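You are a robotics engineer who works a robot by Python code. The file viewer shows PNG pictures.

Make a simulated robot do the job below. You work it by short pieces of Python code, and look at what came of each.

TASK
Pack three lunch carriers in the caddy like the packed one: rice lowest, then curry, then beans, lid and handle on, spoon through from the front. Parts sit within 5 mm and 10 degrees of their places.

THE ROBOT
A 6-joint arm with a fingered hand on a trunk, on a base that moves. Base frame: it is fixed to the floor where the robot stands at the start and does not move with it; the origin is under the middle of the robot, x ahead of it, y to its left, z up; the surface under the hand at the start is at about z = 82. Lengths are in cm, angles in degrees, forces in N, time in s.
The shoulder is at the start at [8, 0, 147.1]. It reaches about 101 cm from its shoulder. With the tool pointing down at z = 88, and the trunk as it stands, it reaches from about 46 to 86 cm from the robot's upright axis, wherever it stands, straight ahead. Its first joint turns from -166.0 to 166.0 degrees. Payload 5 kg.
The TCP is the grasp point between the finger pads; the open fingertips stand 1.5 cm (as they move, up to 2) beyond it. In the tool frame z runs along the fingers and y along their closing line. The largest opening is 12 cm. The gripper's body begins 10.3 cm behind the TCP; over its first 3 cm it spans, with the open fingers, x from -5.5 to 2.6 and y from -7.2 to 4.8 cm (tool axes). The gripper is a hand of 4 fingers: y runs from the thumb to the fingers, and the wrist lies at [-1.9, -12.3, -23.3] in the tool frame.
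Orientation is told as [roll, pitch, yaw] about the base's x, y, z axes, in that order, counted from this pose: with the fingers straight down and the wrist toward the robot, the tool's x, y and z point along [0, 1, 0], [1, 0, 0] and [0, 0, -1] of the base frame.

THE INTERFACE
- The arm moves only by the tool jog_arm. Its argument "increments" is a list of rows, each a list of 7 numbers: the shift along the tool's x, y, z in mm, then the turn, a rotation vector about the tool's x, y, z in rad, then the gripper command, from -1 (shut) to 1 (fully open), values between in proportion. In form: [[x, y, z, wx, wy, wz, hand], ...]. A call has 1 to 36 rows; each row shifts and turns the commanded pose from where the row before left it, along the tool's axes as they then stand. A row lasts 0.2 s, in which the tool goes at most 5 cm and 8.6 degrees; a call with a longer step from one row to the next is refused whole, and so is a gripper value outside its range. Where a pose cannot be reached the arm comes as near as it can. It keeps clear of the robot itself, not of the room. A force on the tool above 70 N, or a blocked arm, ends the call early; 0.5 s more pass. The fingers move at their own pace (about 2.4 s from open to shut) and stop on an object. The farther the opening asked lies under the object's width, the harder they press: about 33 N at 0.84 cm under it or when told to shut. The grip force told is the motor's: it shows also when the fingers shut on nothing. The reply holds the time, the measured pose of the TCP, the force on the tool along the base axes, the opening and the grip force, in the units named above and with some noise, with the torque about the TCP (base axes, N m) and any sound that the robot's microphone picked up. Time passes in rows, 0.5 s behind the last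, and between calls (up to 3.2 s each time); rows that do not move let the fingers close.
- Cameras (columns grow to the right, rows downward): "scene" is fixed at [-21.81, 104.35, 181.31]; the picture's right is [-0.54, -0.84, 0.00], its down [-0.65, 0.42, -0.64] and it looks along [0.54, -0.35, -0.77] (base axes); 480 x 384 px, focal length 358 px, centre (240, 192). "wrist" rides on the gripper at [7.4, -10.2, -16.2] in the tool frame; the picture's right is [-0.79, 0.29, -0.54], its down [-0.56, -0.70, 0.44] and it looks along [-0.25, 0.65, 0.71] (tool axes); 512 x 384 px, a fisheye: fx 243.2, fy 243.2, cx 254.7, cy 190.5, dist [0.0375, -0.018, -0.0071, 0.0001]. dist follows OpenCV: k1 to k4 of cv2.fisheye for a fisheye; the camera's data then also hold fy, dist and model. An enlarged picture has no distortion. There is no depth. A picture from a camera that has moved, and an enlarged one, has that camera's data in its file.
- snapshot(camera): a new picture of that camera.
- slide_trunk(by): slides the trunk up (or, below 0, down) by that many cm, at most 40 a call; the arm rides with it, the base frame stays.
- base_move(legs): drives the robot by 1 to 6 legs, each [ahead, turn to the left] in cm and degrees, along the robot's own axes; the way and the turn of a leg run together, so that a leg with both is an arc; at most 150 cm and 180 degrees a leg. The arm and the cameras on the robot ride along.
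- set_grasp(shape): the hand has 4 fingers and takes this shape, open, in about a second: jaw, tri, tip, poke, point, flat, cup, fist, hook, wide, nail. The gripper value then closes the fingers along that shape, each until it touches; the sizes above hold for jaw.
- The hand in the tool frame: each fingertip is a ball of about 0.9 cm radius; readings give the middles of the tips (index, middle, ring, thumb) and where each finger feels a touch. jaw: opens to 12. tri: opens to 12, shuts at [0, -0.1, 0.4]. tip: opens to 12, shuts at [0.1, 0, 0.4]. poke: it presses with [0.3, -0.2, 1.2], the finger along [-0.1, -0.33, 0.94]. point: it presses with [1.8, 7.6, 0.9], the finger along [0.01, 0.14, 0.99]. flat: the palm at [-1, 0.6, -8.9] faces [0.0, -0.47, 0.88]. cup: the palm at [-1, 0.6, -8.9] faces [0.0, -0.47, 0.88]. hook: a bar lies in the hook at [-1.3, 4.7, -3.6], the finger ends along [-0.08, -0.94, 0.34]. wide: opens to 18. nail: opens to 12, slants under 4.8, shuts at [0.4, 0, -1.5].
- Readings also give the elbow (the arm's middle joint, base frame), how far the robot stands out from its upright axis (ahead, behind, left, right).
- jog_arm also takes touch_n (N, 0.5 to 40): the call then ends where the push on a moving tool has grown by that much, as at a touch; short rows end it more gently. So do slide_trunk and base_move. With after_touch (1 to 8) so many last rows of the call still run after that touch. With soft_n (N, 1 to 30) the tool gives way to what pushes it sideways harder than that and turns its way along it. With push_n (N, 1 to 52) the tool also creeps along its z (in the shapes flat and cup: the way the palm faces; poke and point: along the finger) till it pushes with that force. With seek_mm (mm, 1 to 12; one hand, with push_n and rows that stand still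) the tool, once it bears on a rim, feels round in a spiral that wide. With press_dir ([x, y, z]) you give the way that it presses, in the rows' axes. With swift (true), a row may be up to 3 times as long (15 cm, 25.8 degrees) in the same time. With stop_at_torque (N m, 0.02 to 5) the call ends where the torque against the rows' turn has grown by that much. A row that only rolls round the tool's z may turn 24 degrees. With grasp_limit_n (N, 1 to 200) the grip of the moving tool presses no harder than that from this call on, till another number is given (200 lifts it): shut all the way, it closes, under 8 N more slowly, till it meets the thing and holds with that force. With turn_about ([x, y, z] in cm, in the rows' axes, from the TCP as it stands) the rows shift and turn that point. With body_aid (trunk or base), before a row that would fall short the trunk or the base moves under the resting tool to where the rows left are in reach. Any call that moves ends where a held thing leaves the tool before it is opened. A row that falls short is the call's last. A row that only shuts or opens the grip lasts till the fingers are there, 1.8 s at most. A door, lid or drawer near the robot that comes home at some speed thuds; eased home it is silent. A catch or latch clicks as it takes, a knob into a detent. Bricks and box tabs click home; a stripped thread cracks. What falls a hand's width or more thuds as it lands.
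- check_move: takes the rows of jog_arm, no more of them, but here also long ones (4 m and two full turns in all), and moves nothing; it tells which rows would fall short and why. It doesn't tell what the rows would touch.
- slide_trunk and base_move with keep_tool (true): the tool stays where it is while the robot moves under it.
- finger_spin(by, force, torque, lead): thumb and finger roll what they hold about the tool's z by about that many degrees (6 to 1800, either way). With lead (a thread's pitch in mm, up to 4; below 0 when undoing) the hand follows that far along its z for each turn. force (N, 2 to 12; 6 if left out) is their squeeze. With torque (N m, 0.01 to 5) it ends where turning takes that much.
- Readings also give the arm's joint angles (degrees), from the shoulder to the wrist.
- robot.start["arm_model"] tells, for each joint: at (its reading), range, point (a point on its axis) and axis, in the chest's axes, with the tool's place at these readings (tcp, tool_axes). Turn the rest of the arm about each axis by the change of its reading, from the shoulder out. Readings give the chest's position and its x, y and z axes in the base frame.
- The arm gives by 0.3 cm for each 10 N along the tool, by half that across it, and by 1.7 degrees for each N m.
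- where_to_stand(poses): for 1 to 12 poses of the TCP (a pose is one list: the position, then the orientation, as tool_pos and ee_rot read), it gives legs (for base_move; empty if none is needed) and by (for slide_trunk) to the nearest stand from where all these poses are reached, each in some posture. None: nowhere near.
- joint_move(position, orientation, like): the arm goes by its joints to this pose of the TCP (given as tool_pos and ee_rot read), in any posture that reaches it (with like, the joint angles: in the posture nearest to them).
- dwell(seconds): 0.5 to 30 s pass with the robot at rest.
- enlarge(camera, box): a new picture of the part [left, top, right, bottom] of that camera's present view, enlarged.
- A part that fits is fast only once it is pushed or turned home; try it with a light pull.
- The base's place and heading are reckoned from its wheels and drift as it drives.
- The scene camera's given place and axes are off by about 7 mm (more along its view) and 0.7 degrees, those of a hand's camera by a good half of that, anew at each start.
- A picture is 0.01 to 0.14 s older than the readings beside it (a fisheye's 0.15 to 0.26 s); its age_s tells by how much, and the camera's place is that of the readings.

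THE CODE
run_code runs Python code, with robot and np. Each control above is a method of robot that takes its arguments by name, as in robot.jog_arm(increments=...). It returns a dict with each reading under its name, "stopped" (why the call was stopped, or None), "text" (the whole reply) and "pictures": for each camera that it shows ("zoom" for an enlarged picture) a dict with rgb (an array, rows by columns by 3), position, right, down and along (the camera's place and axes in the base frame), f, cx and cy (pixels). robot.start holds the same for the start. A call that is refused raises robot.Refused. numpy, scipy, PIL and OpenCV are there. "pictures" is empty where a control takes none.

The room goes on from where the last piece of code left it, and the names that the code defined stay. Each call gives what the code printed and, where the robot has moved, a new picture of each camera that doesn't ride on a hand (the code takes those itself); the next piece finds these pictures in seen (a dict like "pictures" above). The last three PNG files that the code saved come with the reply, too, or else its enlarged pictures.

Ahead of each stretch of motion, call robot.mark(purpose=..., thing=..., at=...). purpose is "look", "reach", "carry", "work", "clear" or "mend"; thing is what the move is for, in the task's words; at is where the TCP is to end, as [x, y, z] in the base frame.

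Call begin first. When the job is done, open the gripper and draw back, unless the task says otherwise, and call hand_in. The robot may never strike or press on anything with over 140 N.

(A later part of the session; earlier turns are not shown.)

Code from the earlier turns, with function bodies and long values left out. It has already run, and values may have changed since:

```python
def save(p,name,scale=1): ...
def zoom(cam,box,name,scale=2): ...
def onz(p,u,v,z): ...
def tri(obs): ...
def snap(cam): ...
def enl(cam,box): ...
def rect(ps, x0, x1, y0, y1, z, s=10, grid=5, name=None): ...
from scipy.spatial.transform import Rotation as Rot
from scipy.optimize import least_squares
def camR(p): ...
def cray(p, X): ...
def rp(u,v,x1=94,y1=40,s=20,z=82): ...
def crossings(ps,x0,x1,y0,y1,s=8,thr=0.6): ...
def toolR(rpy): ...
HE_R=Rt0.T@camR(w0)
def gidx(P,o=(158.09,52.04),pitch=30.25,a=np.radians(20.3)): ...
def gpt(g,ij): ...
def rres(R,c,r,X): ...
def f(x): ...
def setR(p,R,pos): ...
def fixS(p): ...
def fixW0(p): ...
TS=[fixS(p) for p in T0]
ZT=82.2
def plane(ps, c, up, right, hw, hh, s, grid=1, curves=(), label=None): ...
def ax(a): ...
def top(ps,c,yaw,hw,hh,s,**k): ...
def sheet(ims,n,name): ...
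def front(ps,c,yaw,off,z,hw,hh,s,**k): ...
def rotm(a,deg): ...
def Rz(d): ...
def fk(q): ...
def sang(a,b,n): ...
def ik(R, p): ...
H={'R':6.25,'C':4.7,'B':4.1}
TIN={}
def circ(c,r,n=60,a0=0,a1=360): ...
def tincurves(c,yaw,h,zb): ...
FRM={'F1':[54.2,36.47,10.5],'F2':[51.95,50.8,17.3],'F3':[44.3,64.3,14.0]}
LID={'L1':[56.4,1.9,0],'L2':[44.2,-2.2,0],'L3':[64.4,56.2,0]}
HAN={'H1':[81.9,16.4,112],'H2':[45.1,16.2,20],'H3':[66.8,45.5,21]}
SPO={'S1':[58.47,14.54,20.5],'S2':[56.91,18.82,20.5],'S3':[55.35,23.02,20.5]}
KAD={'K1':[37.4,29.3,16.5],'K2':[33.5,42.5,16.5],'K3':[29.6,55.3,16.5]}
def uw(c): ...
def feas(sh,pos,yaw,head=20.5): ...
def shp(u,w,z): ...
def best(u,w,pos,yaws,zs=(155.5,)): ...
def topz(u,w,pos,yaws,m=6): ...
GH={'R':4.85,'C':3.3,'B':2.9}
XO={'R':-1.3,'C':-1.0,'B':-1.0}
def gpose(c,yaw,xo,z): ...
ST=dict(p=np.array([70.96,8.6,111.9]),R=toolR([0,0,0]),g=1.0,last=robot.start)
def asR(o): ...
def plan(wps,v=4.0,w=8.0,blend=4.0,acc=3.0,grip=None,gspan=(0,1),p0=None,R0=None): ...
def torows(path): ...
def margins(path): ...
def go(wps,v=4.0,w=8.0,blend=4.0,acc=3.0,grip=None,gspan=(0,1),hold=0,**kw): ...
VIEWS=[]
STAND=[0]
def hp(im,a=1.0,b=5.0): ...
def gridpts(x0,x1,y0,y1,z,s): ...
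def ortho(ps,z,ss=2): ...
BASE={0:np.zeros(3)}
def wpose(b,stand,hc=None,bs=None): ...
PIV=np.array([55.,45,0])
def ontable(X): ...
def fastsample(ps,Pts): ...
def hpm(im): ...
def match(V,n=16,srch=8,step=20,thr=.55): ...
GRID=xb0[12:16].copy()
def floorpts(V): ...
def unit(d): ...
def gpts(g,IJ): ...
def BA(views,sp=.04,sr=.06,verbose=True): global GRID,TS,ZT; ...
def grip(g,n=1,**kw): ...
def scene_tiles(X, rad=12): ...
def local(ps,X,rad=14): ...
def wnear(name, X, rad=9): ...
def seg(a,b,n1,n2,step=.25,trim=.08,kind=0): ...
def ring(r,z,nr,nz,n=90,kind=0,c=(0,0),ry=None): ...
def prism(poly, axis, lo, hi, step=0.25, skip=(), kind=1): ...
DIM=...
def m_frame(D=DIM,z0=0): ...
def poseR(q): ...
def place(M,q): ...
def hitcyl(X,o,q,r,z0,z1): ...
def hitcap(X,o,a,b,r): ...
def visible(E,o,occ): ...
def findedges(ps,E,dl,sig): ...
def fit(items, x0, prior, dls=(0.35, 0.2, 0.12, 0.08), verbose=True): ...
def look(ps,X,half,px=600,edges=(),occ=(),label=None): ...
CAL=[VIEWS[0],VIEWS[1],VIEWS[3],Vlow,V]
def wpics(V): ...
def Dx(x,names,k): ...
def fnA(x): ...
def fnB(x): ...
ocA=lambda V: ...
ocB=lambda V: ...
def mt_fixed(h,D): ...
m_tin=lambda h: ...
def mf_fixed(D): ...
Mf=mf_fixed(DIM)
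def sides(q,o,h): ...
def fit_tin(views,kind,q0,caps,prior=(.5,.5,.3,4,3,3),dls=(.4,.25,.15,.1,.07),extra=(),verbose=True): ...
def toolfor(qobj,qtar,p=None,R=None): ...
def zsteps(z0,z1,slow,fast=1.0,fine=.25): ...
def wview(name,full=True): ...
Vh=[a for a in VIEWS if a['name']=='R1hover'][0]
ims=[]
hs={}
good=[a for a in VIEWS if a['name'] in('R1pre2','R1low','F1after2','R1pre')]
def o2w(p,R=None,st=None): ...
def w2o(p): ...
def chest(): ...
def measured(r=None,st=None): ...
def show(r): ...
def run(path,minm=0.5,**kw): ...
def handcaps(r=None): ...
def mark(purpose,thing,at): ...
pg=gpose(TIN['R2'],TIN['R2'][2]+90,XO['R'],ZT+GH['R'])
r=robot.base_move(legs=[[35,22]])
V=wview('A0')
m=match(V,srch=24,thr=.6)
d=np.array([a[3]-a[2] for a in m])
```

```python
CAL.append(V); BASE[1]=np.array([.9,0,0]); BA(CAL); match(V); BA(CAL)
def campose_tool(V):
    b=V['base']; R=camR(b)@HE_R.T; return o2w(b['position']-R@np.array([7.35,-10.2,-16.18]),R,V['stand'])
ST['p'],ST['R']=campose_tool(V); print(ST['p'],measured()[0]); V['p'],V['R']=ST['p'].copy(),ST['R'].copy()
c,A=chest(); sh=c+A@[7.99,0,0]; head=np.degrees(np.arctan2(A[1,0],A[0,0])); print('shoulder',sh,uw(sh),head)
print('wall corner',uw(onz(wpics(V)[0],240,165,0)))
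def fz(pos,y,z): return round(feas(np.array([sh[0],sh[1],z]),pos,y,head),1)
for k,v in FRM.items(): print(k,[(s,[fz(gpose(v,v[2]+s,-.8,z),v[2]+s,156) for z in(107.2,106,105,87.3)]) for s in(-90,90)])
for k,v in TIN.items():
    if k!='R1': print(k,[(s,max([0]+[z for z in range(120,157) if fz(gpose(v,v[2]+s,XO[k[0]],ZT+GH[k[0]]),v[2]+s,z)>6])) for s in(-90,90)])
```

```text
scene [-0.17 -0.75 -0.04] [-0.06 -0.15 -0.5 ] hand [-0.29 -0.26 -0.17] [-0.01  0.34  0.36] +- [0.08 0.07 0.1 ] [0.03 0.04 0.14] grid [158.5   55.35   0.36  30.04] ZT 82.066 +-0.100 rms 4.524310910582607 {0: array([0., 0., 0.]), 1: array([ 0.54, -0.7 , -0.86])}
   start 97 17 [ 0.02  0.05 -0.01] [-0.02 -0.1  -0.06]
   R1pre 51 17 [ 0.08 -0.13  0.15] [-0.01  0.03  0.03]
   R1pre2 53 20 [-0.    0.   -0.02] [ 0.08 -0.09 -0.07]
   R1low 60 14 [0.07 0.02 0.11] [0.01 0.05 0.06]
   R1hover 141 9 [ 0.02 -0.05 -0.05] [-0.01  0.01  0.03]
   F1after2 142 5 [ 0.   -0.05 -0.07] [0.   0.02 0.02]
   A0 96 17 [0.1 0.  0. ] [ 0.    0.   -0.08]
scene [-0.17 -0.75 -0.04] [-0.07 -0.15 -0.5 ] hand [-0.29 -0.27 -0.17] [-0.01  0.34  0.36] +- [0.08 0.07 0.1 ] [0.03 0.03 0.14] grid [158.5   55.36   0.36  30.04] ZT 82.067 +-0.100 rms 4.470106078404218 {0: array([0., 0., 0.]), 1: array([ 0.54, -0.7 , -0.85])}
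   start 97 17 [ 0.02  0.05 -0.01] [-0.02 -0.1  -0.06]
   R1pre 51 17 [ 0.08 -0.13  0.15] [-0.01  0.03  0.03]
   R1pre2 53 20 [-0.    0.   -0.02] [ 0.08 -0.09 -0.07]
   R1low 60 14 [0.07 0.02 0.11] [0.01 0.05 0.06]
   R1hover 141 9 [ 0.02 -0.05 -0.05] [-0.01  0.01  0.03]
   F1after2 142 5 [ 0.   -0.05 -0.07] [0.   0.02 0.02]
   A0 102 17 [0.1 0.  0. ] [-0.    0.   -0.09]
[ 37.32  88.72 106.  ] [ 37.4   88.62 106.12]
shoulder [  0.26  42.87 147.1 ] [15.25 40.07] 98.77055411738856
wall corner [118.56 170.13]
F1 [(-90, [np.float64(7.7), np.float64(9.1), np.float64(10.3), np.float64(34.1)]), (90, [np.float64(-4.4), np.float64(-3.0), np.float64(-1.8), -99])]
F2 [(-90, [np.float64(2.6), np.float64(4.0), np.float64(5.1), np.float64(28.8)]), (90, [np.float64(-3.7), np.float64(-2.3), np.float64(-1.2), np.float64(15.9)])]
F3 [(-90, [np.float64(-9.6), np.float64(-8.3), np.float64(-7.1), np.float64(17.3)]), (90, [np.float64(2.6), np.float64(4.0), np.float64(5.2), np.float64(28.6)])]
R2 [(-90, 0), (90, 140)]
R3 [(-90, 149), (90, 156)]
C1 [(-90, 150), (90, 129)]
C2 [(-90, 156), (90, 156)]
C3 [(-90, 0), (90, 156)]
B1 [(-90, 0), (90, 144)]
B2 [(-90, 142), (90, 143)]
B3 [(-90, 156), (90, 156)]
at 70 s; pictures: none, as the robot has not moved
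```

```python
# scene as point clouds, for clearance checks
def cylpts(c,r,z0,z1):
    o=[circ([c[0],c[1],z],r,40) for z in np.linspace(z0,z1,max(2,int((z1-z0)/1)+1))]+[circ([c[0],c[1],z1],r*k,20) for k in(.3,.65)]; return np.vstack(o)
def boxpts(c,yaw,x0,x1,y0,y1,z0,z1,d=.6):
    g=np.stack(np.meshgrid(*[np.linspace(a,b,max(2,int((b-a)/d)+1)) for a,b in((x0,x1),(y0,y1),(z0,z1))]),-1).reshape(-1,3); return g@Rz(yaw).T+[c[0],c[1],0]
STACK={'F1':1,'F2':0,'F3':0}; GONE={'R1'}; FZ={'F1':0,'F2':0,'F3':0}; PK=[74.9,34.7,2.8]
def carrierpts(v,n,z):
    o=[boxpts(v,v[2],s*5.24,s*5.52,-1,1,z,z+19.26) if s>0 else boxpts(v,v[2],-5.52,-5.24,-1,1,z,z+19.26) for s in(1,-1)]
    o.append(cylpts(v,5.2,z,z+[.3,6.65,11.3,15.35,15.7,15.7,15.7][n]))
    if n>=4: o.append(cylpts(v,1.2,z+15.7,z+17.4))
    if n>=5: o+=[boxpts(v,v[2],-6.3,6.3,-1.65,1.65,z+17.2,z+17.5),boxpts(v,v[2],-4.3,4.3,-1.3,1.3,z+17.5,z+22.2)]
    if n>=6: o.append(boxpts(v,v[2],-11.4,7.2,-1.55,1.55,z+17.2,z+18.1))
    return np.vstack(o)
def obstacles():
    O={k:np.vstack([cylpts(v,5.07,ZT,ZT+H[k[0]]),boxpts(v,v[2],-5.8,5.8,-1.4,1.4,ZT+H[k[0]]-2.3,ZT+H[k[0]]-.7)]) for k,v in TIN.items() if k not in GONE}
    O.update({k:carrierpts(v,STACK[k],ZT+FZ[k]) for k,v in FRM.items()}); O['PK']=carrierpts(PK,6,ZT)
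    O.update({k:np.vstack([cylpts(v,5.1,ZT,ZT+.5),cylpts(v,1.2,ZT,ZT+2.3)]) for k,v in LID.items() if k not in GONE})
    O.update({k:np.vstack([boxpts(v,v[2],-6.3,6.3,-1.65,1.65,ZT,ZT+.3),boxpts(v,v[2],-4.3,4.3,-1.3,1.3,ZT,ZT+5)]) for k,v in HAN.items() if k not in GONE})
    O.update({k:boxpts(v,v[2],-2.2,16.2,-1.5,1.5,ZT+1,ZT+2) for k,v in SPO.items() if k not in GONE})
    O['caddy']=np.vstack([boxpts(KAD['K2'],16.3,-7.5,7.5,s*21.5-.7,s*21.5+.7,ZT,ZT+4.2) for s in(1,-1)])
    return O
def bodycaps(p,R,g,c,A,wid=None):
    yy=(6*(g+1) if wid is None else max(wid,6*(g+1)))/2+.9; caps=[]
    for xx,kn in((.8,[1.3,3.6,-8.6]),(-1.4,[-1.3,3.8,-9]),(-3.6,[-3.9,3.4,-9])):
        F=np.array([xx,yy,.45]); mid=np.array([xx,.5*yy+4.0,-4.3]); caps+=[('finger',F,mid,1.0),('finger',mid,np.array(kn),1.3)]
    mid=np.array([0,-5.2+.12*(6.9-yy),-5.3]); caps+=[('thumb',np.array([0,-yy,.3]),mid,1.1),('thumb',mid,np.array([0,-3,-10.]),2.0)]
    caps+=[('palm',np.array([xx,2,-10.]),np.array([x2,-6,-15.]),2.1) for xx,x2 in((.5,-.3),(-1.4,-1.9),(-3.4,-3.5))]
    caps+=[('flange',np.array([-1.9,-8.5,-18.3]),np.array([-1.9,-12.3,-23.3]),4.6),('cam',np.array([7.6,-10.7,-16.7]),np.array([7.6,-10.7,-16.8]),2.0),('cam',np.array([7.6,-10.7,-16.7]),np.array([1,-7.5,-16.]),1.0)]
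    out=[(n,R@a+p,R@b+p,r) for n,a,b,r in caps]; q=ik(A.T@R,A.T@(p-c))
    if q is not None:
        J=[c+A@a for a in fk(q)[2]]; out+=[('forearm',J[4],J[3],5.2),('forearm',J[3],J[2],5.8),('elbow',J[2],J[2]+[0,0,.1],7.0),('upper',J[2],J[1],6)]
    return out
def clear(path,skip=(),held=None,wid=None,lim=2.0,dz=0):
    O={k:v for k,v in obstacles().items() if k not in skip}; c,A=chest(); c=c+[0,0,dz]; best={}
    for i,(p,R,g) in enumerate(path):
        caps=bodycaps(p,R,g,c,A,wid)
        for k,X in O.items():
            for n,a,b,r in caps:
                ab=b-a; s=np.clip((X-a)@ab/(ab@ab),0,1); d=np.linalg.norm(X-a-s[:,None]*ab,axis=1).min()-r
                if d<best.get((k,n),(lim,))[0]: best[(k,n)]=(round(float(d),1),i)
            if held is not None:
                hc,hr,hh=held; L=(X-p)@R-hc; dr=np.hypot(L[:,0],L[:,1])-hr; dv=np.maximum(L[:,2],-hh-L[:,2])
                d=np.where((dr>0)&(dv>0),np.hypot(dr,dv),np.maximum(dr,dv)).min()
                if d<best.get((k,'held'),(lim,))[0]: best[(k,'held')]=(round(float(d),1),i)
    print('rows',len(path),'clearance under %.1f:'%lim,best); return best
def trunk(by,**kw):
    z0=ST['last']['chest position'][2]; r=robot.slide_trunk(by=float(by),**kw)
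    if not kw.get('keep_tool'): ST['p']=ST['p']+[0,0,r['chest position'][2]-z0]
    show(r); return r
def locate(V):
    # per-view correction from table grain and floor tiles, cameras fixed
    V.pop('e',None); match(V); floorpts(V)
    mw=np.array([a[0] for a in V['m']]).reshape(-1,3); ms=np.array([a[1] for a in V['m']]).reshape(-1,3); fw=np.array([a[0] for a in V['fl']]).reshape(-1,3); fij=np.array([a[1] for a in V['fl']]).reshape(-1,2)
    R0,p0=wpose(V['base'],V['stand']); Rs=camR(TS[0]); ps=TS[0]['position']; d=ms@Rs.T; X=ps+d*((ZT-ps[2])/d[:,2])[:,None]
    def f(e):
        R=Rot.from_rotvec(e[:3]).as_matrix()@R0; p=p0+e[3:]; r=[e[:3]/np.radians(.12),e[3:]/.08]
        if len(mw): d=mw@R.T; r.append((X-(p+d*((ZT-p[2])/d[:,2])[:,None]))[:,:2].ravel()/(.02*max(1,np.sqrt(len(mw)/25))))
        if len(fw): r.append((unit((gpts(GRID,fij)-p)@R)-fw).ravel()/6e-4)
        return np.concatenate(r)
    V['e']=least_squares(f,np.zeros(6),loss='soft_l1',x_scale='jac').x; print('view',V['name'],len(mw),len(fw),np.degrees(V['e'][:3]),V['e'][3:]); return V
def check_tin(k,name='a.png'):
    v=TIN[k]; V=locate(wview(k+'pre')); st=scene_tiles([v[0],v[1],ZT+3],9); caps=handcaps()
    occ=[(np.array([a[0],a[1],ZT,0]),5.05,0,H[j[0]]) for j,a in TIN.items() if j!=k and j not in GONE]
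    q=fit_tin([(wpics(V),1),(st,.7)],k[0],[v[0],v[1],ZT,v[2],0,0],caps,prior=(.5,.5,.02,3,.05,.05),extra=occ,dls=(.25,.15,.1,.07))
    sheet([look(ps,[v[0],v[1],ZT+3],8,600,[place(m_tin(H[k[0]]),q)],[(q,4.85,.55,H[k[0]]-.05)]+caps) for ps in(wpics(V),st)],2,name)
    print(k,'moved',q[:2]-v[:2],q[3]-v[2]); return q
k='R2'; v=TIN[k]; y=v[2]+90; pg=gpose(v,y,XO['R'],ZT+GH['R'])
mark('reach','rice tin',pg)
trunk(-7)
path=plan([(pg+[0,0,8],y,3),(pg+[0,0,4.6],y)]); clear(path); run(path)
q=check_tin(k)
```

```text
t 71.1 pos [37.36 88.68 99.02] rot [0.1, 0.0, 92.5] err [ 0.04 -0.04 -0.12] [0.16 0.03 0.03] F [-0.3, -0.3, -0.9] M [0.01, -0.03, 0.01] w 11.22 gf 0.0 z_ch 140.23  
rows 8 clearance under 2.0: {}
t 73.5 pos [ 47.67 101.31  91.38] rot [0.1, -0.2, 91.1] err [-0.03  0.05 -0.14] [0.2  0.1  0.11] F [0.5, 0.4, 0.2] M [0.02, 0.03, -0.02] w 11.22 gf 0.1 z_ch 140.23  
view R2pre 35 22 [-0.02  0.08  0.07] [ 0.14 -0.01  0.04]
fit [48.55, 101.27, 82.08, 0.15, 0.02, 0.0]  n=141 med=0.009; n=233 med=0.010;
R2 moved [-0.    0.01] 0.02084116879464143
at 77 s; pictures: scene, a.png
```

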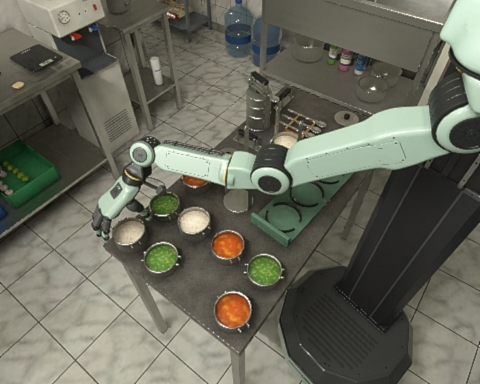

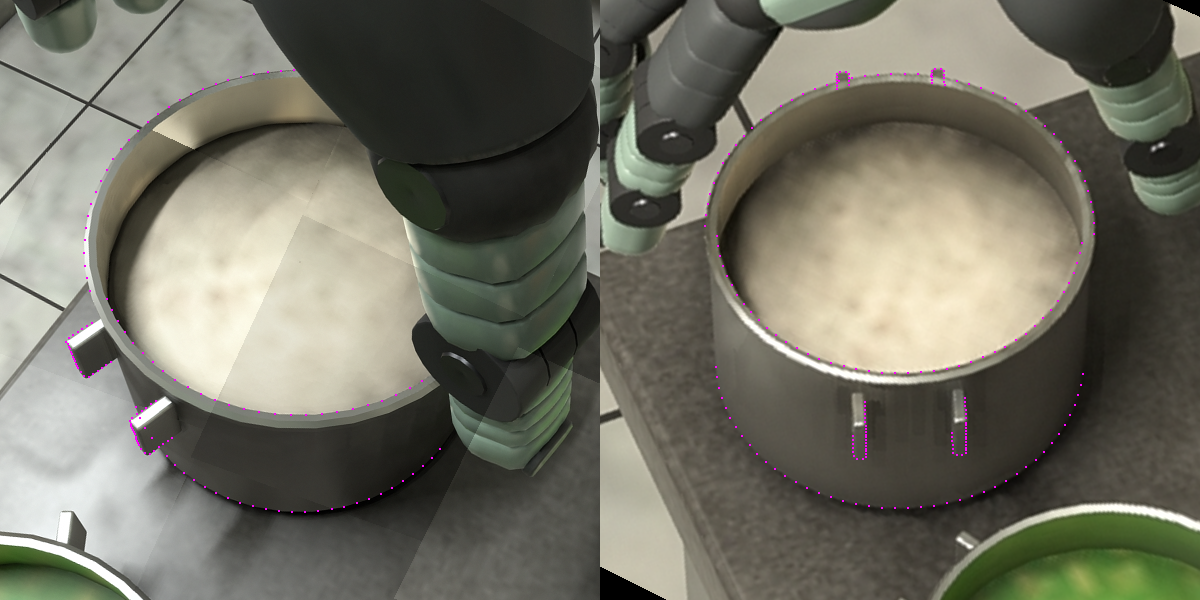

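```python
def truetool(V):
    p,R=campose_tool(V)
    if 'e' in V:
        c=wpose(V['base'],V['stand'])[1]; A=Rot.from_rotvec(V['e'][:3]).as_matrix(); p=A@(p-c)+c+V['e'][3:]; R=A@R
    return p,R
def sync(V):
    p,R=truetool(V); print('sync',p-ST['p'],np.degrees(Rot.from_matrix(R@ST['R'].T).as_rotvec())); ST['p'],ST['R']=p,R
def take(pg,y,limit=20,v=1.0):
    r=go([(pg,y)],v=v,acc=1.5,touch_n=4)
    if r['stopped'] or 'touch' in r: raise RuntimeError('touched on the way down')
    r=grip(-1,4,grasp_limit_n=limit); print(r['fingertips']); return r
sync(VIEWS[-1])
r=take(pg,y)
t=r.get('touch',[None]*4)
if t[3] is not None and (t[1] is not None or t[0] is not None) and 9.5<r['gripper_width']<10.5:
    GONE.add(k); fr=FRM['F3']; yf=fr[2]+90
    mark('carry','rice tin',gpose(fr,yf,XO['R'],ZT+.32+GH['R']))
    trunk(r['trunk travel left (down, up)'][1]-.05)
    ph=gpose(fr,yf,XO['R'],ZT+19.26+1.0+GH['R'])
    path=plan([([45.5,80,ph[2]+.2],yf-4,6),(ph,yf)],v=3.5); print(np.round(margins(path)[0])); b=clear(path,held=([XO['R'],0,GH['R']],5.8,6.4),wid=10)
```

```text
sync [-0.02  0.04 -0.29] [0.15 0.08 0.07]
t 81.2 pos [ 47.84 101.49  87.17] rot [0.1, -0.2, 91.0] err [0.15 0.23 0.25] [0.2  0.1  0.01] F [0.6, 0.2, 0.5] M [0.02, -0.03, 0.02] w 11.22 gf 0.1 z_ch 140.23  
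t 83.1 pos [ 47.8  101.45  87.12] rot [0.1, -0.1, 91.1] err [0.1  0.19 0.2 ] [0.1  0.1  0.11] F [-0.2, 0.1, 0.6] M [-0.05, 0.01, 0.04] w 9.02 gf 19.5 z_ch 140.23  
    {'mean force': [-0.08, -0.27, 0.1], 'touch': [[0.61, 4.72, 0.48], [-1.33, 4.93, 0.38], [-3.27, 4.27, -0.04], [-0.12, -5.0, 0.44]]}
[[0.83, 5.27, 0.51], [-1.37, 5.5, 0.46], [-3.63, 5.0, 0.0], [-0.04, -5.7, 0.3]]
at 83 s; pictures: scene
```

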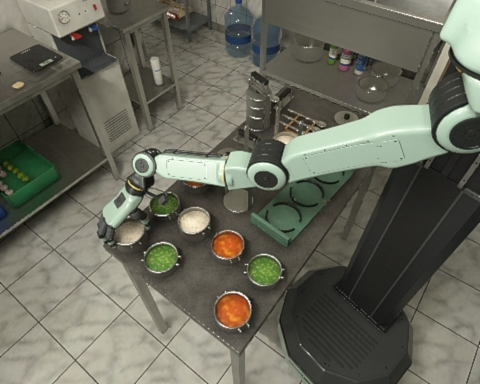

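```python
ST['p']=ST['p']+[.05,.1,.2]
GONE.add(k); fr=FRM['F3']; yf=fr[2]+90
mark('carry','rice tin',gpose(fr,yf,XO['R'],ZT+.32+GH['R']))
r=trunk(ST['last']['trunk travel left (down, up)'][1]-.05)
ph=gpose(fr,yf,XO['R'],ZT+19.26+1.0+GH['R']+.2)
path=plan([([46,82,ph[2]+.1],yf-7,6),(ph,yf)],v=3.5); print(np.round(margins(path)[0])); b=clear(path,held=([XO['R'],0,GH['R']],5.8,6.4),wid=10)
if r['ft_force'][2]<-2 and min([a[0] for a in b.values()]+[9])>.6:
    run(path)
def hover_fit(kind,fk_,name='a.png',q0=None):
    V=locate(wview(kind+fk_+'hover')); fr=FRM[fk_]; st=scene_tiles([fr[0],fr[1],99],13); caps=handcaps(); p,R=truetool(V)
    if q0 is None:
        c=p+R@[XO[kind],0,GH[kind]]; q0=[c[0],c[1],c[2],fr[2],0,0]
    qt=fit_tin([(wpics(V),1),(st,.7)],kind,q0,caps,dls=(.5,.35,.25,.15,.1,.07))
    oc=caps+[(qt,5.0,.4,H[kind])]+[(np.array([a[0],a[1],ZT,0]),5.05,.5,[.6,6.65,11.3,15.35,15.7,15.7,15.7][STACK[j]]) for j,a in FRM.items()]
    qf=fit([(ps,lambda x:place(Mf,x),lambda x:oc,w) for ps,w in((wpics(V),1),(st,.7))],[fr[0],fr[1],ZT,fr[2]],[.3,.3,.03,2],dls=(.3,.2,.12,.08))
    oc=caps+[(qt,4.85,.55,H[kind]-.05)]
    sheet([look(ps,qt[:3]+[0,0,1],8.5,800,[place(m_tin(H[kind]),qt),place(Mf,qf)],oc) for ps in(wpics(V),st)],2,name)
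    print('frame moved',qf[:2]-fr[:2],qf[3]-fr[2],'in hand',R.T@(qt[:3]-p),'true-cmd',p-ST['p']); return V,qt,qf
V,qt,qf=hover_fit('R','F3')
```

```text
t 85.7 pos [ 47.77 101.38 102.94] rot [-0.2, 0.0, 91.0] err [0.02 0.02 0.05] [ 0.   -0.2   0.01] F [-0.8, -0.4, -3.4] M [0.01, 0.06, -0.01] w 9.13 gf 19.5 z_ch 156.0  
    {'touch': [[0.58, 4.67, 0.46], [-1.3, 4.92, 0.48], [-3.39, 4.3, 0.05], [-0.13, -4.98, 0.46]]}
[16. 24. 33. 36. 31. 26. 22. 18. 14. 11.  7.  5.  3.  2.]
rows 14 clearance under 2.0: {('F3', 'held'): (1.2, 13)}
t 88.8 pos [ 43.6   63.75 107.54] rot [-0.1, 0.3, 104.4] err [ 0.08 -0.08  0.16] [-0.27 -0.17 -0.11] F [0.0, -0.3, -3.9] M [-0.02, 0.01, 0.04] w 9.12 gf 20.4 z_ch 156.05  
    {'touch': [[0.56, 4.69, 0.51], [-1.35, 4.89, 0.53], [-3.36, 4.23, -0.02], [-0.2, -4.99, 0.39]]}
view RF3hover 76 7 [ 0.21 -0.16 -0.25] [0.13 0.18 0.05]
fit [44.36, 64.1, 102.54, 13.77, 0.47, 0.76]  n=123 med=0.006; n=90 med=0.029;
fit [44.31, 64.01, 82.07, 13.65]  n=230 med=0.000; n=301 med=0.010;
frame moved [-0.03 -0.02] -0.007774775067019846 in hand [-0.81 -0.    5.02] true-cmd [0.02 0.09 0.18]
at 89 s; pictures: scene, a.png
```

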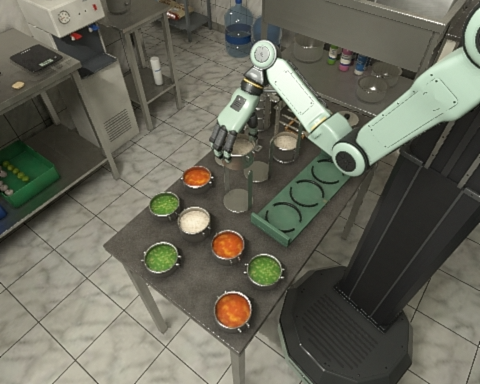

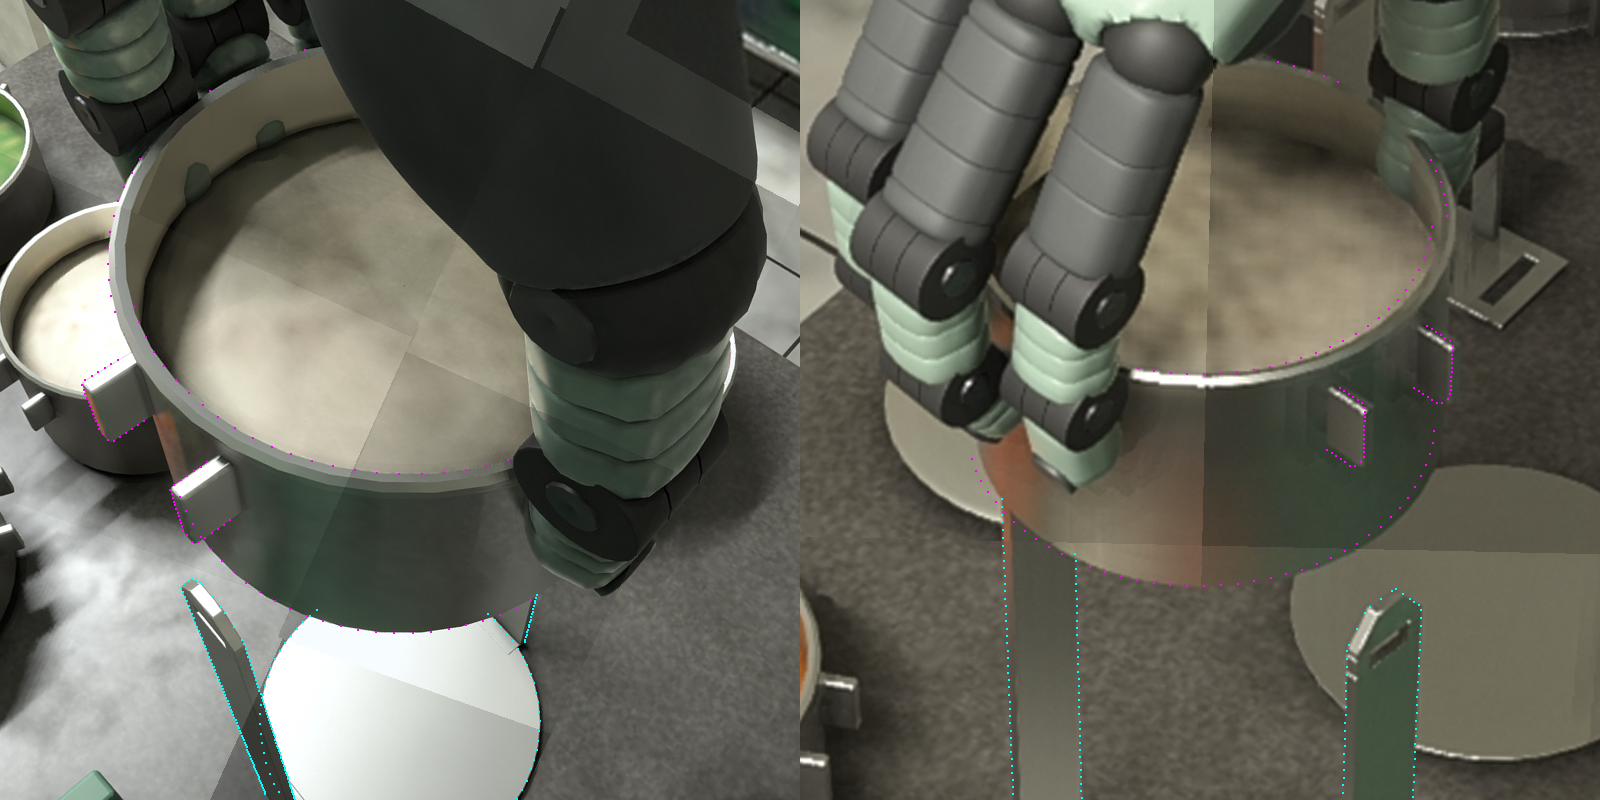

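```python
st=scene_tiles([44.3,64,99],13); caps=handcaps()
qs=fit_tin([(st,1)],'R',qt+[-.07,-.12,0,0,0,0],caps); qw=fit_tin([(wpics(V),1)],'R',qt,caps)
qb=fit_tin([(wpics(V),1),(st,1)],'R',(qs+qw)/2,caps,dls=(.15,.1,.07))
def lower(kind,fk_,qt,qf,zseat,extra=.08,touch=4,lean=0):
    p_ref,R_ref=ST['p'].copy(),ST['R'].copy(); UT=ZT+DIM['uh']
    tar=lambda z:toolfor(qt,[qf[0],qf[1],z,qf[3],0,0],p_ref,R_ref)
    z0=min(qt[2],UT+.4); path=plan([tar(z0)],v=.5,w=1.5,acc=1.0)
    for z in zsteps(z0,zseat-extra,[(UT-.8,UT+.4),(zseat-1,zseat+.6)],fast=1.0,fine=.3): path.append(tar(z)+(ST['g'],))
    clear(path[::3]+path[-1:],wid=10,lim=1.0); return run(path,touch_n=touch)
r=lower('R','F3',qb,qf,ZT+DIM['bz'])
zk=zoom('scene',[190,130,290,220],'zk.png')
```

```text
fit [44.3, 63.9, 102.45, 11.74, 0.13, 0.98]  n=129 med=0.010;
fit [44.34, 64.14, 102.51, 13.83, 0.63, 1.01]  n=122 med=0.003;
fit [44.32, 63.88, 102.43, 11.9, -0.21, 1.02]  n=92 med=0.020; n=127 med=0.016;
rows 11 clearance under 1.0: {('F3', 'palm'): (0.8, 8)}
t 98.4 pos [43.49 63.7  87.62] rot [-1.0, 0.0, 105.9] err [ 0.07 -0.21  0.38] [ 0.02  0.05 -0.36] F [0.8, -0.1, -2.4] M [-0.1, -0.04, 0.02] w 9.08 gf 20.0 z_ch 156.05  
    {'touch': [[0.6, 4.65, 0.47], [-1.29, 4.79, 0.51], [-3.39, 4.29, 0.05], [-0.2, -5.0, 0.33]]}
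at 98 s; pictures: scene, zk.png
```

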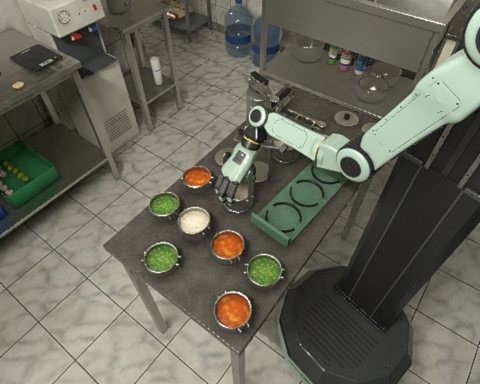

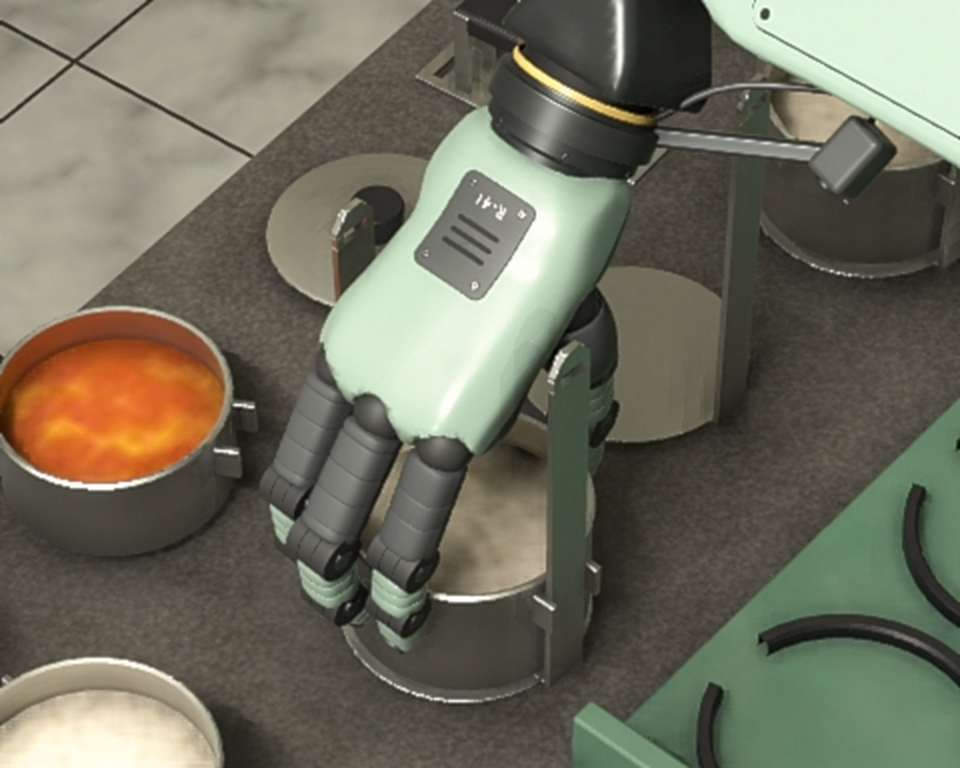

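```python
def release(dz=-.15,g=1.0,n=3):
    p0,R0=ST['p'].copy(),ST['R'].copy(); r=run([(p0+[0,0,dz],R0,ST['g']),]+[(p0+[0,0,dz],R0,g)]*n)
    if 'touch' in r: raise RuntimeError('still touching')
    return r
def refit_frame(k,V=None,st=None):
    fr=FRM[k]; st=st or scene_tiles([fr[0],fr[1],92],13)
    oc=handcaps()+[(np.array([a[0],a[1],ZT,0]),5.05,.5,[.6,6.65,11.3,15.35,15.7,15.7,15.7][STACK[j]]) for j,a in FRM.items()]
    its=[(st,lambda x:place(Mf,x),lambda x:oc,.7)]+([(wpics(V),lambda x:place(Mf,x),lambda x:oc,1)] if V else [])
    q=fit(its,[fr[0],fr[1],ZT,fr[2]],[.3,.3,.02,2],dls=(.35,.25,.15,.1,.07)); FRM[k]=[q[0],q[1],q[3]]; return q,st
p0=ST['p'].copy(); R0=ST['R'].copy()
mark('clear','rice tin',p0+[0,0,8]); release(-.2); STACK['F3']=1
k='C3'; v=TIN[k]; y=v[2]+90; pg=gpose(v,y,XO['C'],ZT+GH['C'])
path=plan([(p0+[0,0,6],R0,3),(p0+R0[:,1]*12+[0,0,12],R0,5),(pg+[0,0,10],y,4),(pg+[0,0,4.6],y)]); b=clear(path); print(margins(path)[0].min())
if min([a[0] for a in b.values()]+[9])>=.5:
    mark('reach','curry tin',pg); run(path); q=check_tin(k)
    qf,st=refit_frame('F3'); qt=fit_tin([(st,1)],'R',[qf[0],qf[1],ZT+.32,qf[3],0,0],[],prior=(.3,.3,.2,2,1,1),dls=(.2,.12,.08))
    look(st,[qf[0],qf[1],ZT+9],12,600,[place(m_tin(H['R']),qt),place(Mf,qf)],[(qt,4.85,.55,6.2)]).save('b.png')
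```

```text
t 104.0 pos [43.39 63.85 87.31] rot [-1.0, -0.1, 105.9] err [-0.03 -0.06  0.27] [ 0.12  0.08 -0.36] F [0.4, 0.0, -0.2] M [-0.01, -0.04, 0.0] w 11.44 gf 0.1 z_ch 156.05  
    {'mean force': [-0.16, -0.08, 0.31]}
rows 17 clearance under 2.0: {('F3', 'finger'): (0.9, 0), ('F3', 'thumb'): (0.1, 0), ('F3', 'palm'): (0.8, 0)}
19.956481379296648
at 104 s; pictures: scene
```

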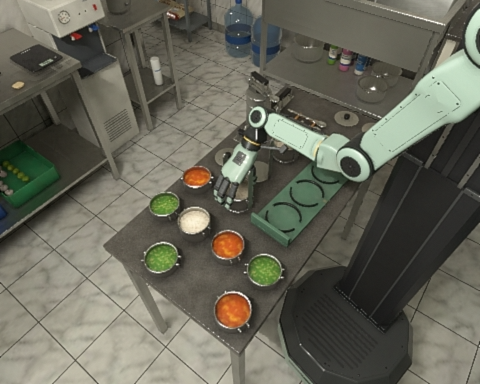

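```python
def ok(b,lim=.5): return min([a[0] for a in b.values()]+[9])>=lim
path=plan([(p0+[0,0,7],R0,3),(p0+R0[:,1]*12+[0,0,12],R0,5),(pg+[0,0,10],y,4),(pg+[0,0,4.6],y)]); b=clear(path[2:])
if ok(b):
    mark('reach','curry tin',pg); run(path); q=check_tin(k)
    qf,st=refit_frame('F3'); qt=fit_tin([(st,1)],'R',[qf[0],qf[1],ZT+.32,qf[3],0,0],[],prior=(.3,.3,.2,2,1,1),dls=(.2,.12,.08))
    look(st,[qf[0],qf[1],ZT+9],12,600,[place(m_tin(H['R']),qt),place(Mf,qf)],[(qt,4.85,.55,6.2)]).save('b.png')
```

```text
rows 15 clearance under 2.0: {('F3', 'palm'): (1.7, 0)}
t 107.7 pos [ 9.89 87.02 90.13] rot [-0.1, 0.1, 91.7] err [-0.    0.05  0.06] [-0.1  -0.1  -0.06] F [0.0, -0.3, 0.6] M [0.01, 0.01, 0.02] w 11.44 gf 0.1 z_ch 156.05  
view C3pre 50 16 [ 0.02 -0.01  0.03] [ 0.03 -0.03  0.27]
fit [10.6, 86.97, 82.06, 0.97, -0.01, -0.0]  n=139 med=0.009; n=141 med=0.010;
C3 moved [0.01 0.  ] 0.05995218230184085
fit [44.58, 63.86, 81.79, 15.39]  n=299 med=0.011;
fit [44.58, 63.79, 82.31, 14.27, -0.59, -0.6]  n=158 med=0.026;
at 108 s; pictures: scene, a.png, b.png
```

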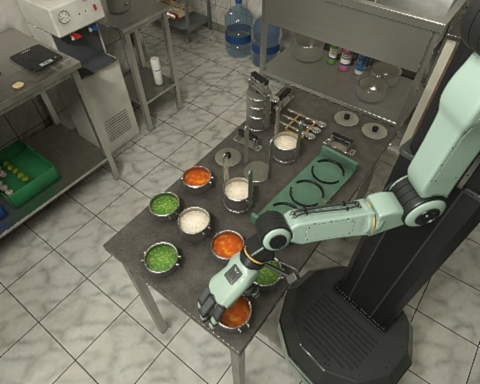

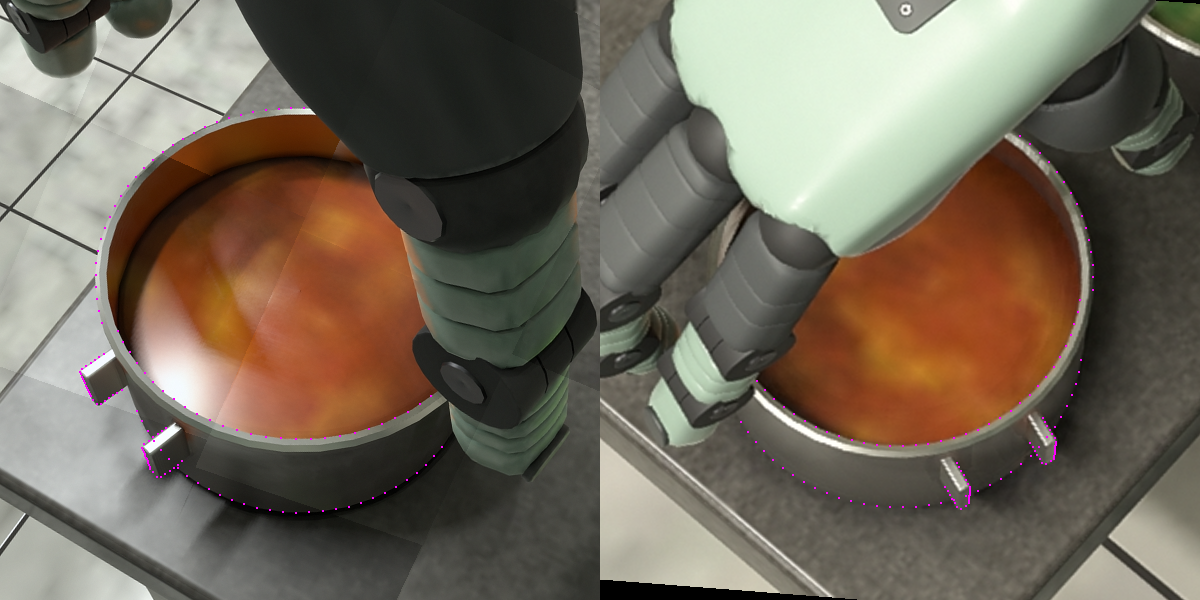

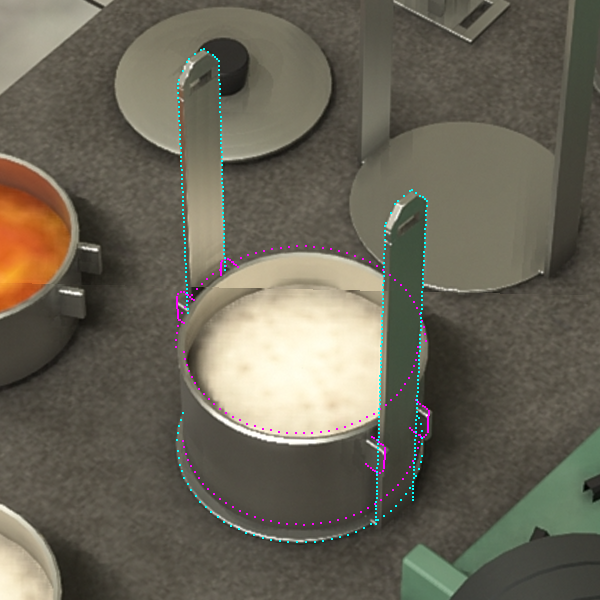

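```python
def fit(items,x0,prior,dls=(.35,.2,.12,.08),verbose=True):
    x=np.array(x0,float); x0=x.copy(); prior=np.array(prior,float)
    for dl in dls:
        obs=[]
        for ps,fn,oc,wt in items:
            E=fn(x); idx=visible(E,ps[0]['position'],oc(x)); far=np.linalg.norm(ps[0]['position']-E[0,:3])>70
            if not len(idx): continue
            okk,Y,nn=findedges(ps,E[idx],dl,.04 if far else .022); obs.append((fn,idx[okk],Y[okk],nn[okk],wt))
        def res(x): return [((fn(x)[idx,:3]-Y)*nn).sum(1) for fn,idx,Y,nn,wt in obs]
        def f(x):
            r=np.concatenate([e*o[4] for e,o in zip(res(x),obs)])/(dl*.25)
            return np.concatenate([np.sign(r)*np.sqrt(np.log1p(r*r))*.5,(x-x0)/prior])
        x=least_squares(f,x,x_scale=prior).x
    fit.q=[(len(e),float(np.median(np.abs(e))) if len(e) else 0,float(np.mean(np.abs(e)<.035)) if len(e) else 0) for e in res(x)]
    if verbose: print('fit',np.round(x,2).tolist(),' '.join('n=%d med=%.3f in=%.2f;'%a for a in fit.q))
    return x
FRM['F3']=[44.35,64.0,15]; qf,st=refit_frame('F3')
SEAT={'R':DIM['bz'],'C':DIM['bz']+H['R']-.27,'B':DIM['bz']+H['R']+H['C']-.54}
def held_ok(r):
    t=r.get('touch',[None]*4); return t[3] is not None and sum(a is not None for a in t[:3])>=2 and r['gripper_force']>10
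def carry_to(k,fk_,side,via,lift=7):
    kind=k[0]; fr=FRM[fk_]; yf=fr[2]+side; GONE.add(k)
    ph=gpose(fr,yf,XO[kind],ZT+19.26+1.0+GH[kind]); p0=ST['p'].copy()
    wps=([(p0+[0,0,lift],ST['R'],3)] if lift else [])+[(np.r_[a[0],a[1],ph[2]+a[2]],yf+a[3],a[4]) for a in via]+[(ph,yf)]
    path=plan(wps,v=3.5); m=margins(path)[0]; print('margin',m.min()); b=clear(path[2:],held=([XO[kind],0,GH[kind]],5.8,H[kind]),wid=10)
    if not ok(b,.6): raise RuntimeError('path too close')
    mark('carry',{'R':'rice tin','C':'curry tin','B':'beans tin'}[kind],gpose(fr,yf,XO[kind],ZT+SEAT[kind]+GH[kind])); return run(path)
r=take(pg,y)
if held_ok(r):
    carry_to(k,'F3',90,[(29,74,.2,-4,5)],lift=8)
    V,qt,qf=hover_fit('C','F3')
```

```text
fit [44.41, 63.96, 82.07, 15.24] n=302 med=0.011 in=0.85;
t 110.1 pos [10.04 86.92 85.59] rot [-0.1, 0.0, 91.7] err [ 0.15 -0.04  0.12] [ 0.   -0.1  -0.06] F [-0.4, 0.4, -0.4] M [-0.02, -0.02, 0.01] w 11.44 gf 0.0 z_ch 156.05  
t 112.0 pos [10.03 86.88 85.61] rot [-0.1, 0.0, 91.7] err [ 0.13 -0.08  0.14] [ 0.   -0.1  -0.06] F [-0.4, -0.8, -0.2] M [0.0, 0.0, 0.01] w 9.56 gf 19.9 z_ch 156.05  
    {'mean force': [0.0, -0.33, -0.03], 'touch': [[0.72, 4.75, 0.51], [-1.32, 4.92, 0.56], [-3.24, 4.42, 0.03], [-0.13, -5.01, 0.03]]}
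[[0.82, 5.31, 0.51], [-1.46, 5.54, 0.55], [-3.55, 5.1, -0.06], [0.0, -5.75, 0.43]]
margin 3.689339852253255
rows 16 clearance under 2.0: {('F3', 'held'): (1.0, 13)}
t 116.1 pos [ 43.63  63.71 105.86] rot [-0.2, -0.2, 105.9] err [-0.1  -0.07  0.13] [ 0.25 -0.14 -0.2 ] F [-0.3, -0.7, -3.2] M [-0.02, 0.04, 0.0] w 9.39 gf 19.8 z_ch 156.05  
    {'touch': [[0.67, 4.72, 0.49], [-1.31, 4.88, 0.49], [-3.29, 4.28, 0.06], [-0.13, -4.96, 0.29]]}
view CF3hover 165 5 [ 0.07  0.15 -0.02] [ 0.11 -0.15 -0.09]
fit [44.29, 63.8, 102.48, 15.79, -0.04, 0.99] n=122 med=0.008 in=0.93; n=117 med=0.018 in=0.82;
fit [44.3, 64.03, 82.07, 15.18] n=182 med=0.009 in=0.97; n=250 med=0.011 in=0.88;
frame moved [-0.11  0.07] -0.0632074330546093 in hand [-0.71 -0.08  3.37] true-cmd [-0.15 -0.11  0.12]
at 116 s; pictures: scene, a.png
```

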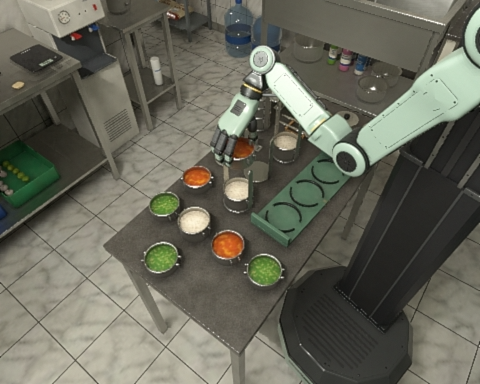

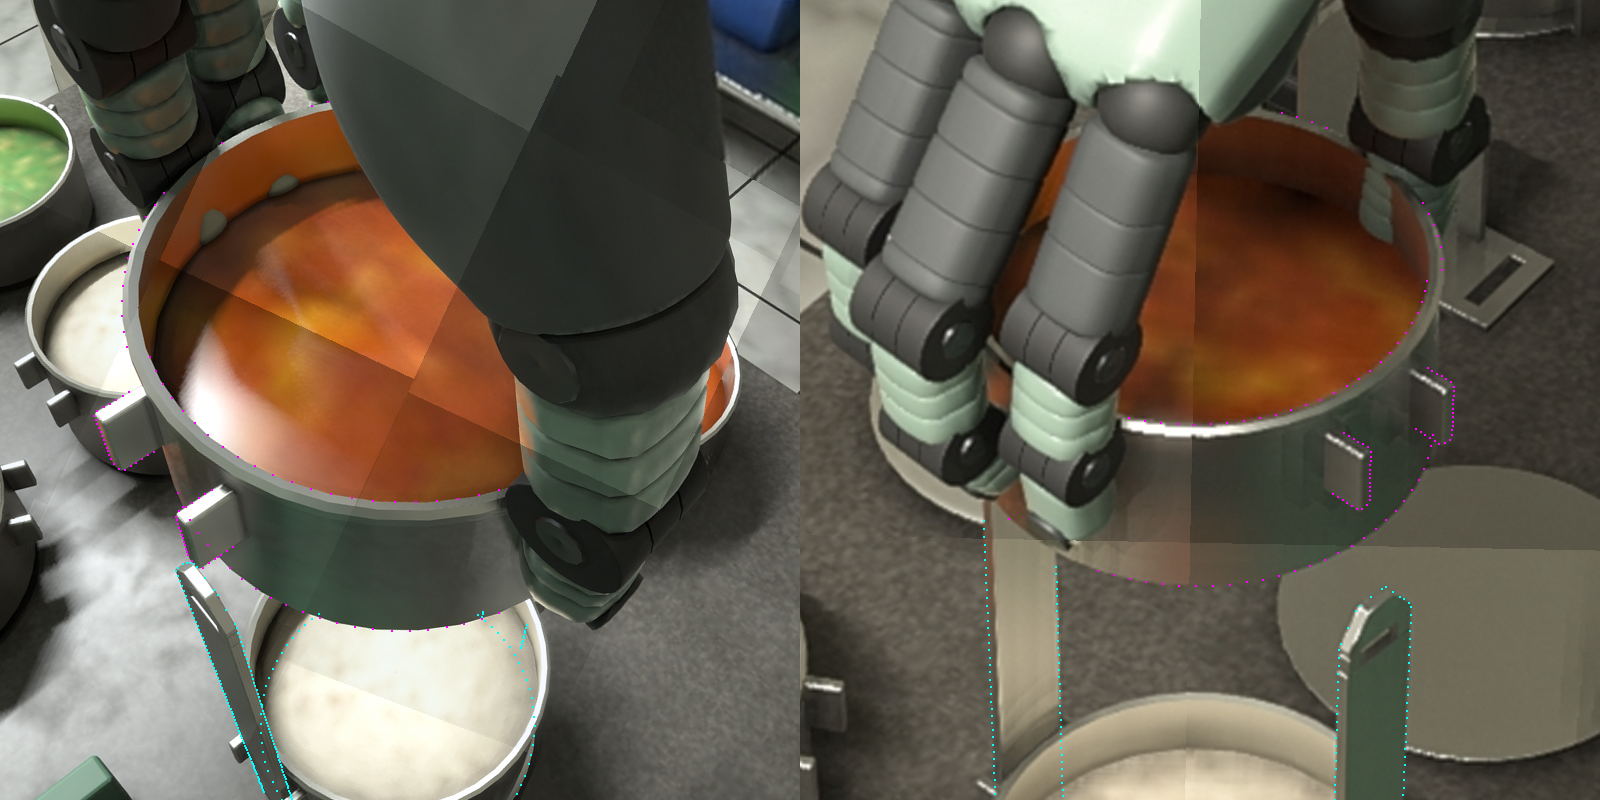

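```python
qt[3]-=.7
r=lower('C','F3',qt,qf,ZT+SEAT['C'],extra=.25,touch=5)
def seat_fit(kind,fk_,qf,name='a.png'):
    V=locate(wview(kind+fk_+'down')); st=scene_tiles([qf[0],qf[1],ZT+SEAT[kind]+3],11); caps=handcaps(); u=ax(qf[3])[0]
    ups=[(np.r_[qf[:2],ZT]+u*s*5.38,np.r_[qf[:2],ZT+18.6]+u*s*5.38,1.0) for s in(1,-1)]
    q=fit_tin([(wpics(V),1),(st,.7)],kind,[qf[0],qf[1],ZT+SEAT[kind]+.1,qf[3],0,0],caps,prior=(.3,.3,.3,2,2,2),dls=(.3,.2,.12,.08),extra=ups)
    sheet([look(ps,q[:3]+[0,0,1],8,800,[place(m_tin(H[kind]),q)],caps+[(q,4.85,.55,H[kind]-.05)]) for ps in(wpics(V),st)],2,name)
    print('over seat',q[2]-ZT-SEAT[kind],'off axis',q[:2]-qf[:2]); return q
q=seat_fit('C','F3',qf)
```

```text
rows 9 clearance under 1.0: {('F3', 'palm'): (0.7, 8)}
t 123.6 pos [43.64 63.87 91.88] rot [-1.1, 0.3, 105.8] err [0. 0. 0.] [0. 0. 0.] F [0.3, -0.6, -1.5] M [-0.02, 0.01, -0.03] w 9.45 gf 19.9 z_ch 156.05 STOP stopped in row 23: the force on the tool changed by as much as was asked; the commanded pose now lies on the row's line, as far along as the tool got
    {'touch': [[0.55, 4.63, 0.49], [-1.36, 4.7, 0.57], [-3.23, 4.31, 0.02], [-0.03, -5.01, 0.35]], 'stopped in row 23': "the force on the tool changed by as much as was asked; the commanded pose now lies on the row's line, as far along as the tool got"}
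view CF3down 71 3 [ 0.02  0.08 -0.01] [-0.01 -0.06 -0.06]
fit [44.32, 64.03, 88.35, 15.7, -0.12, -0.1] n=60 med=0.008 in=0.97; n=62 med=0.014 in=0.71;
over seat -0.08374176216982399 off axis [0.02 0.  ]
at 124 s; pictures: scene, a.png
```

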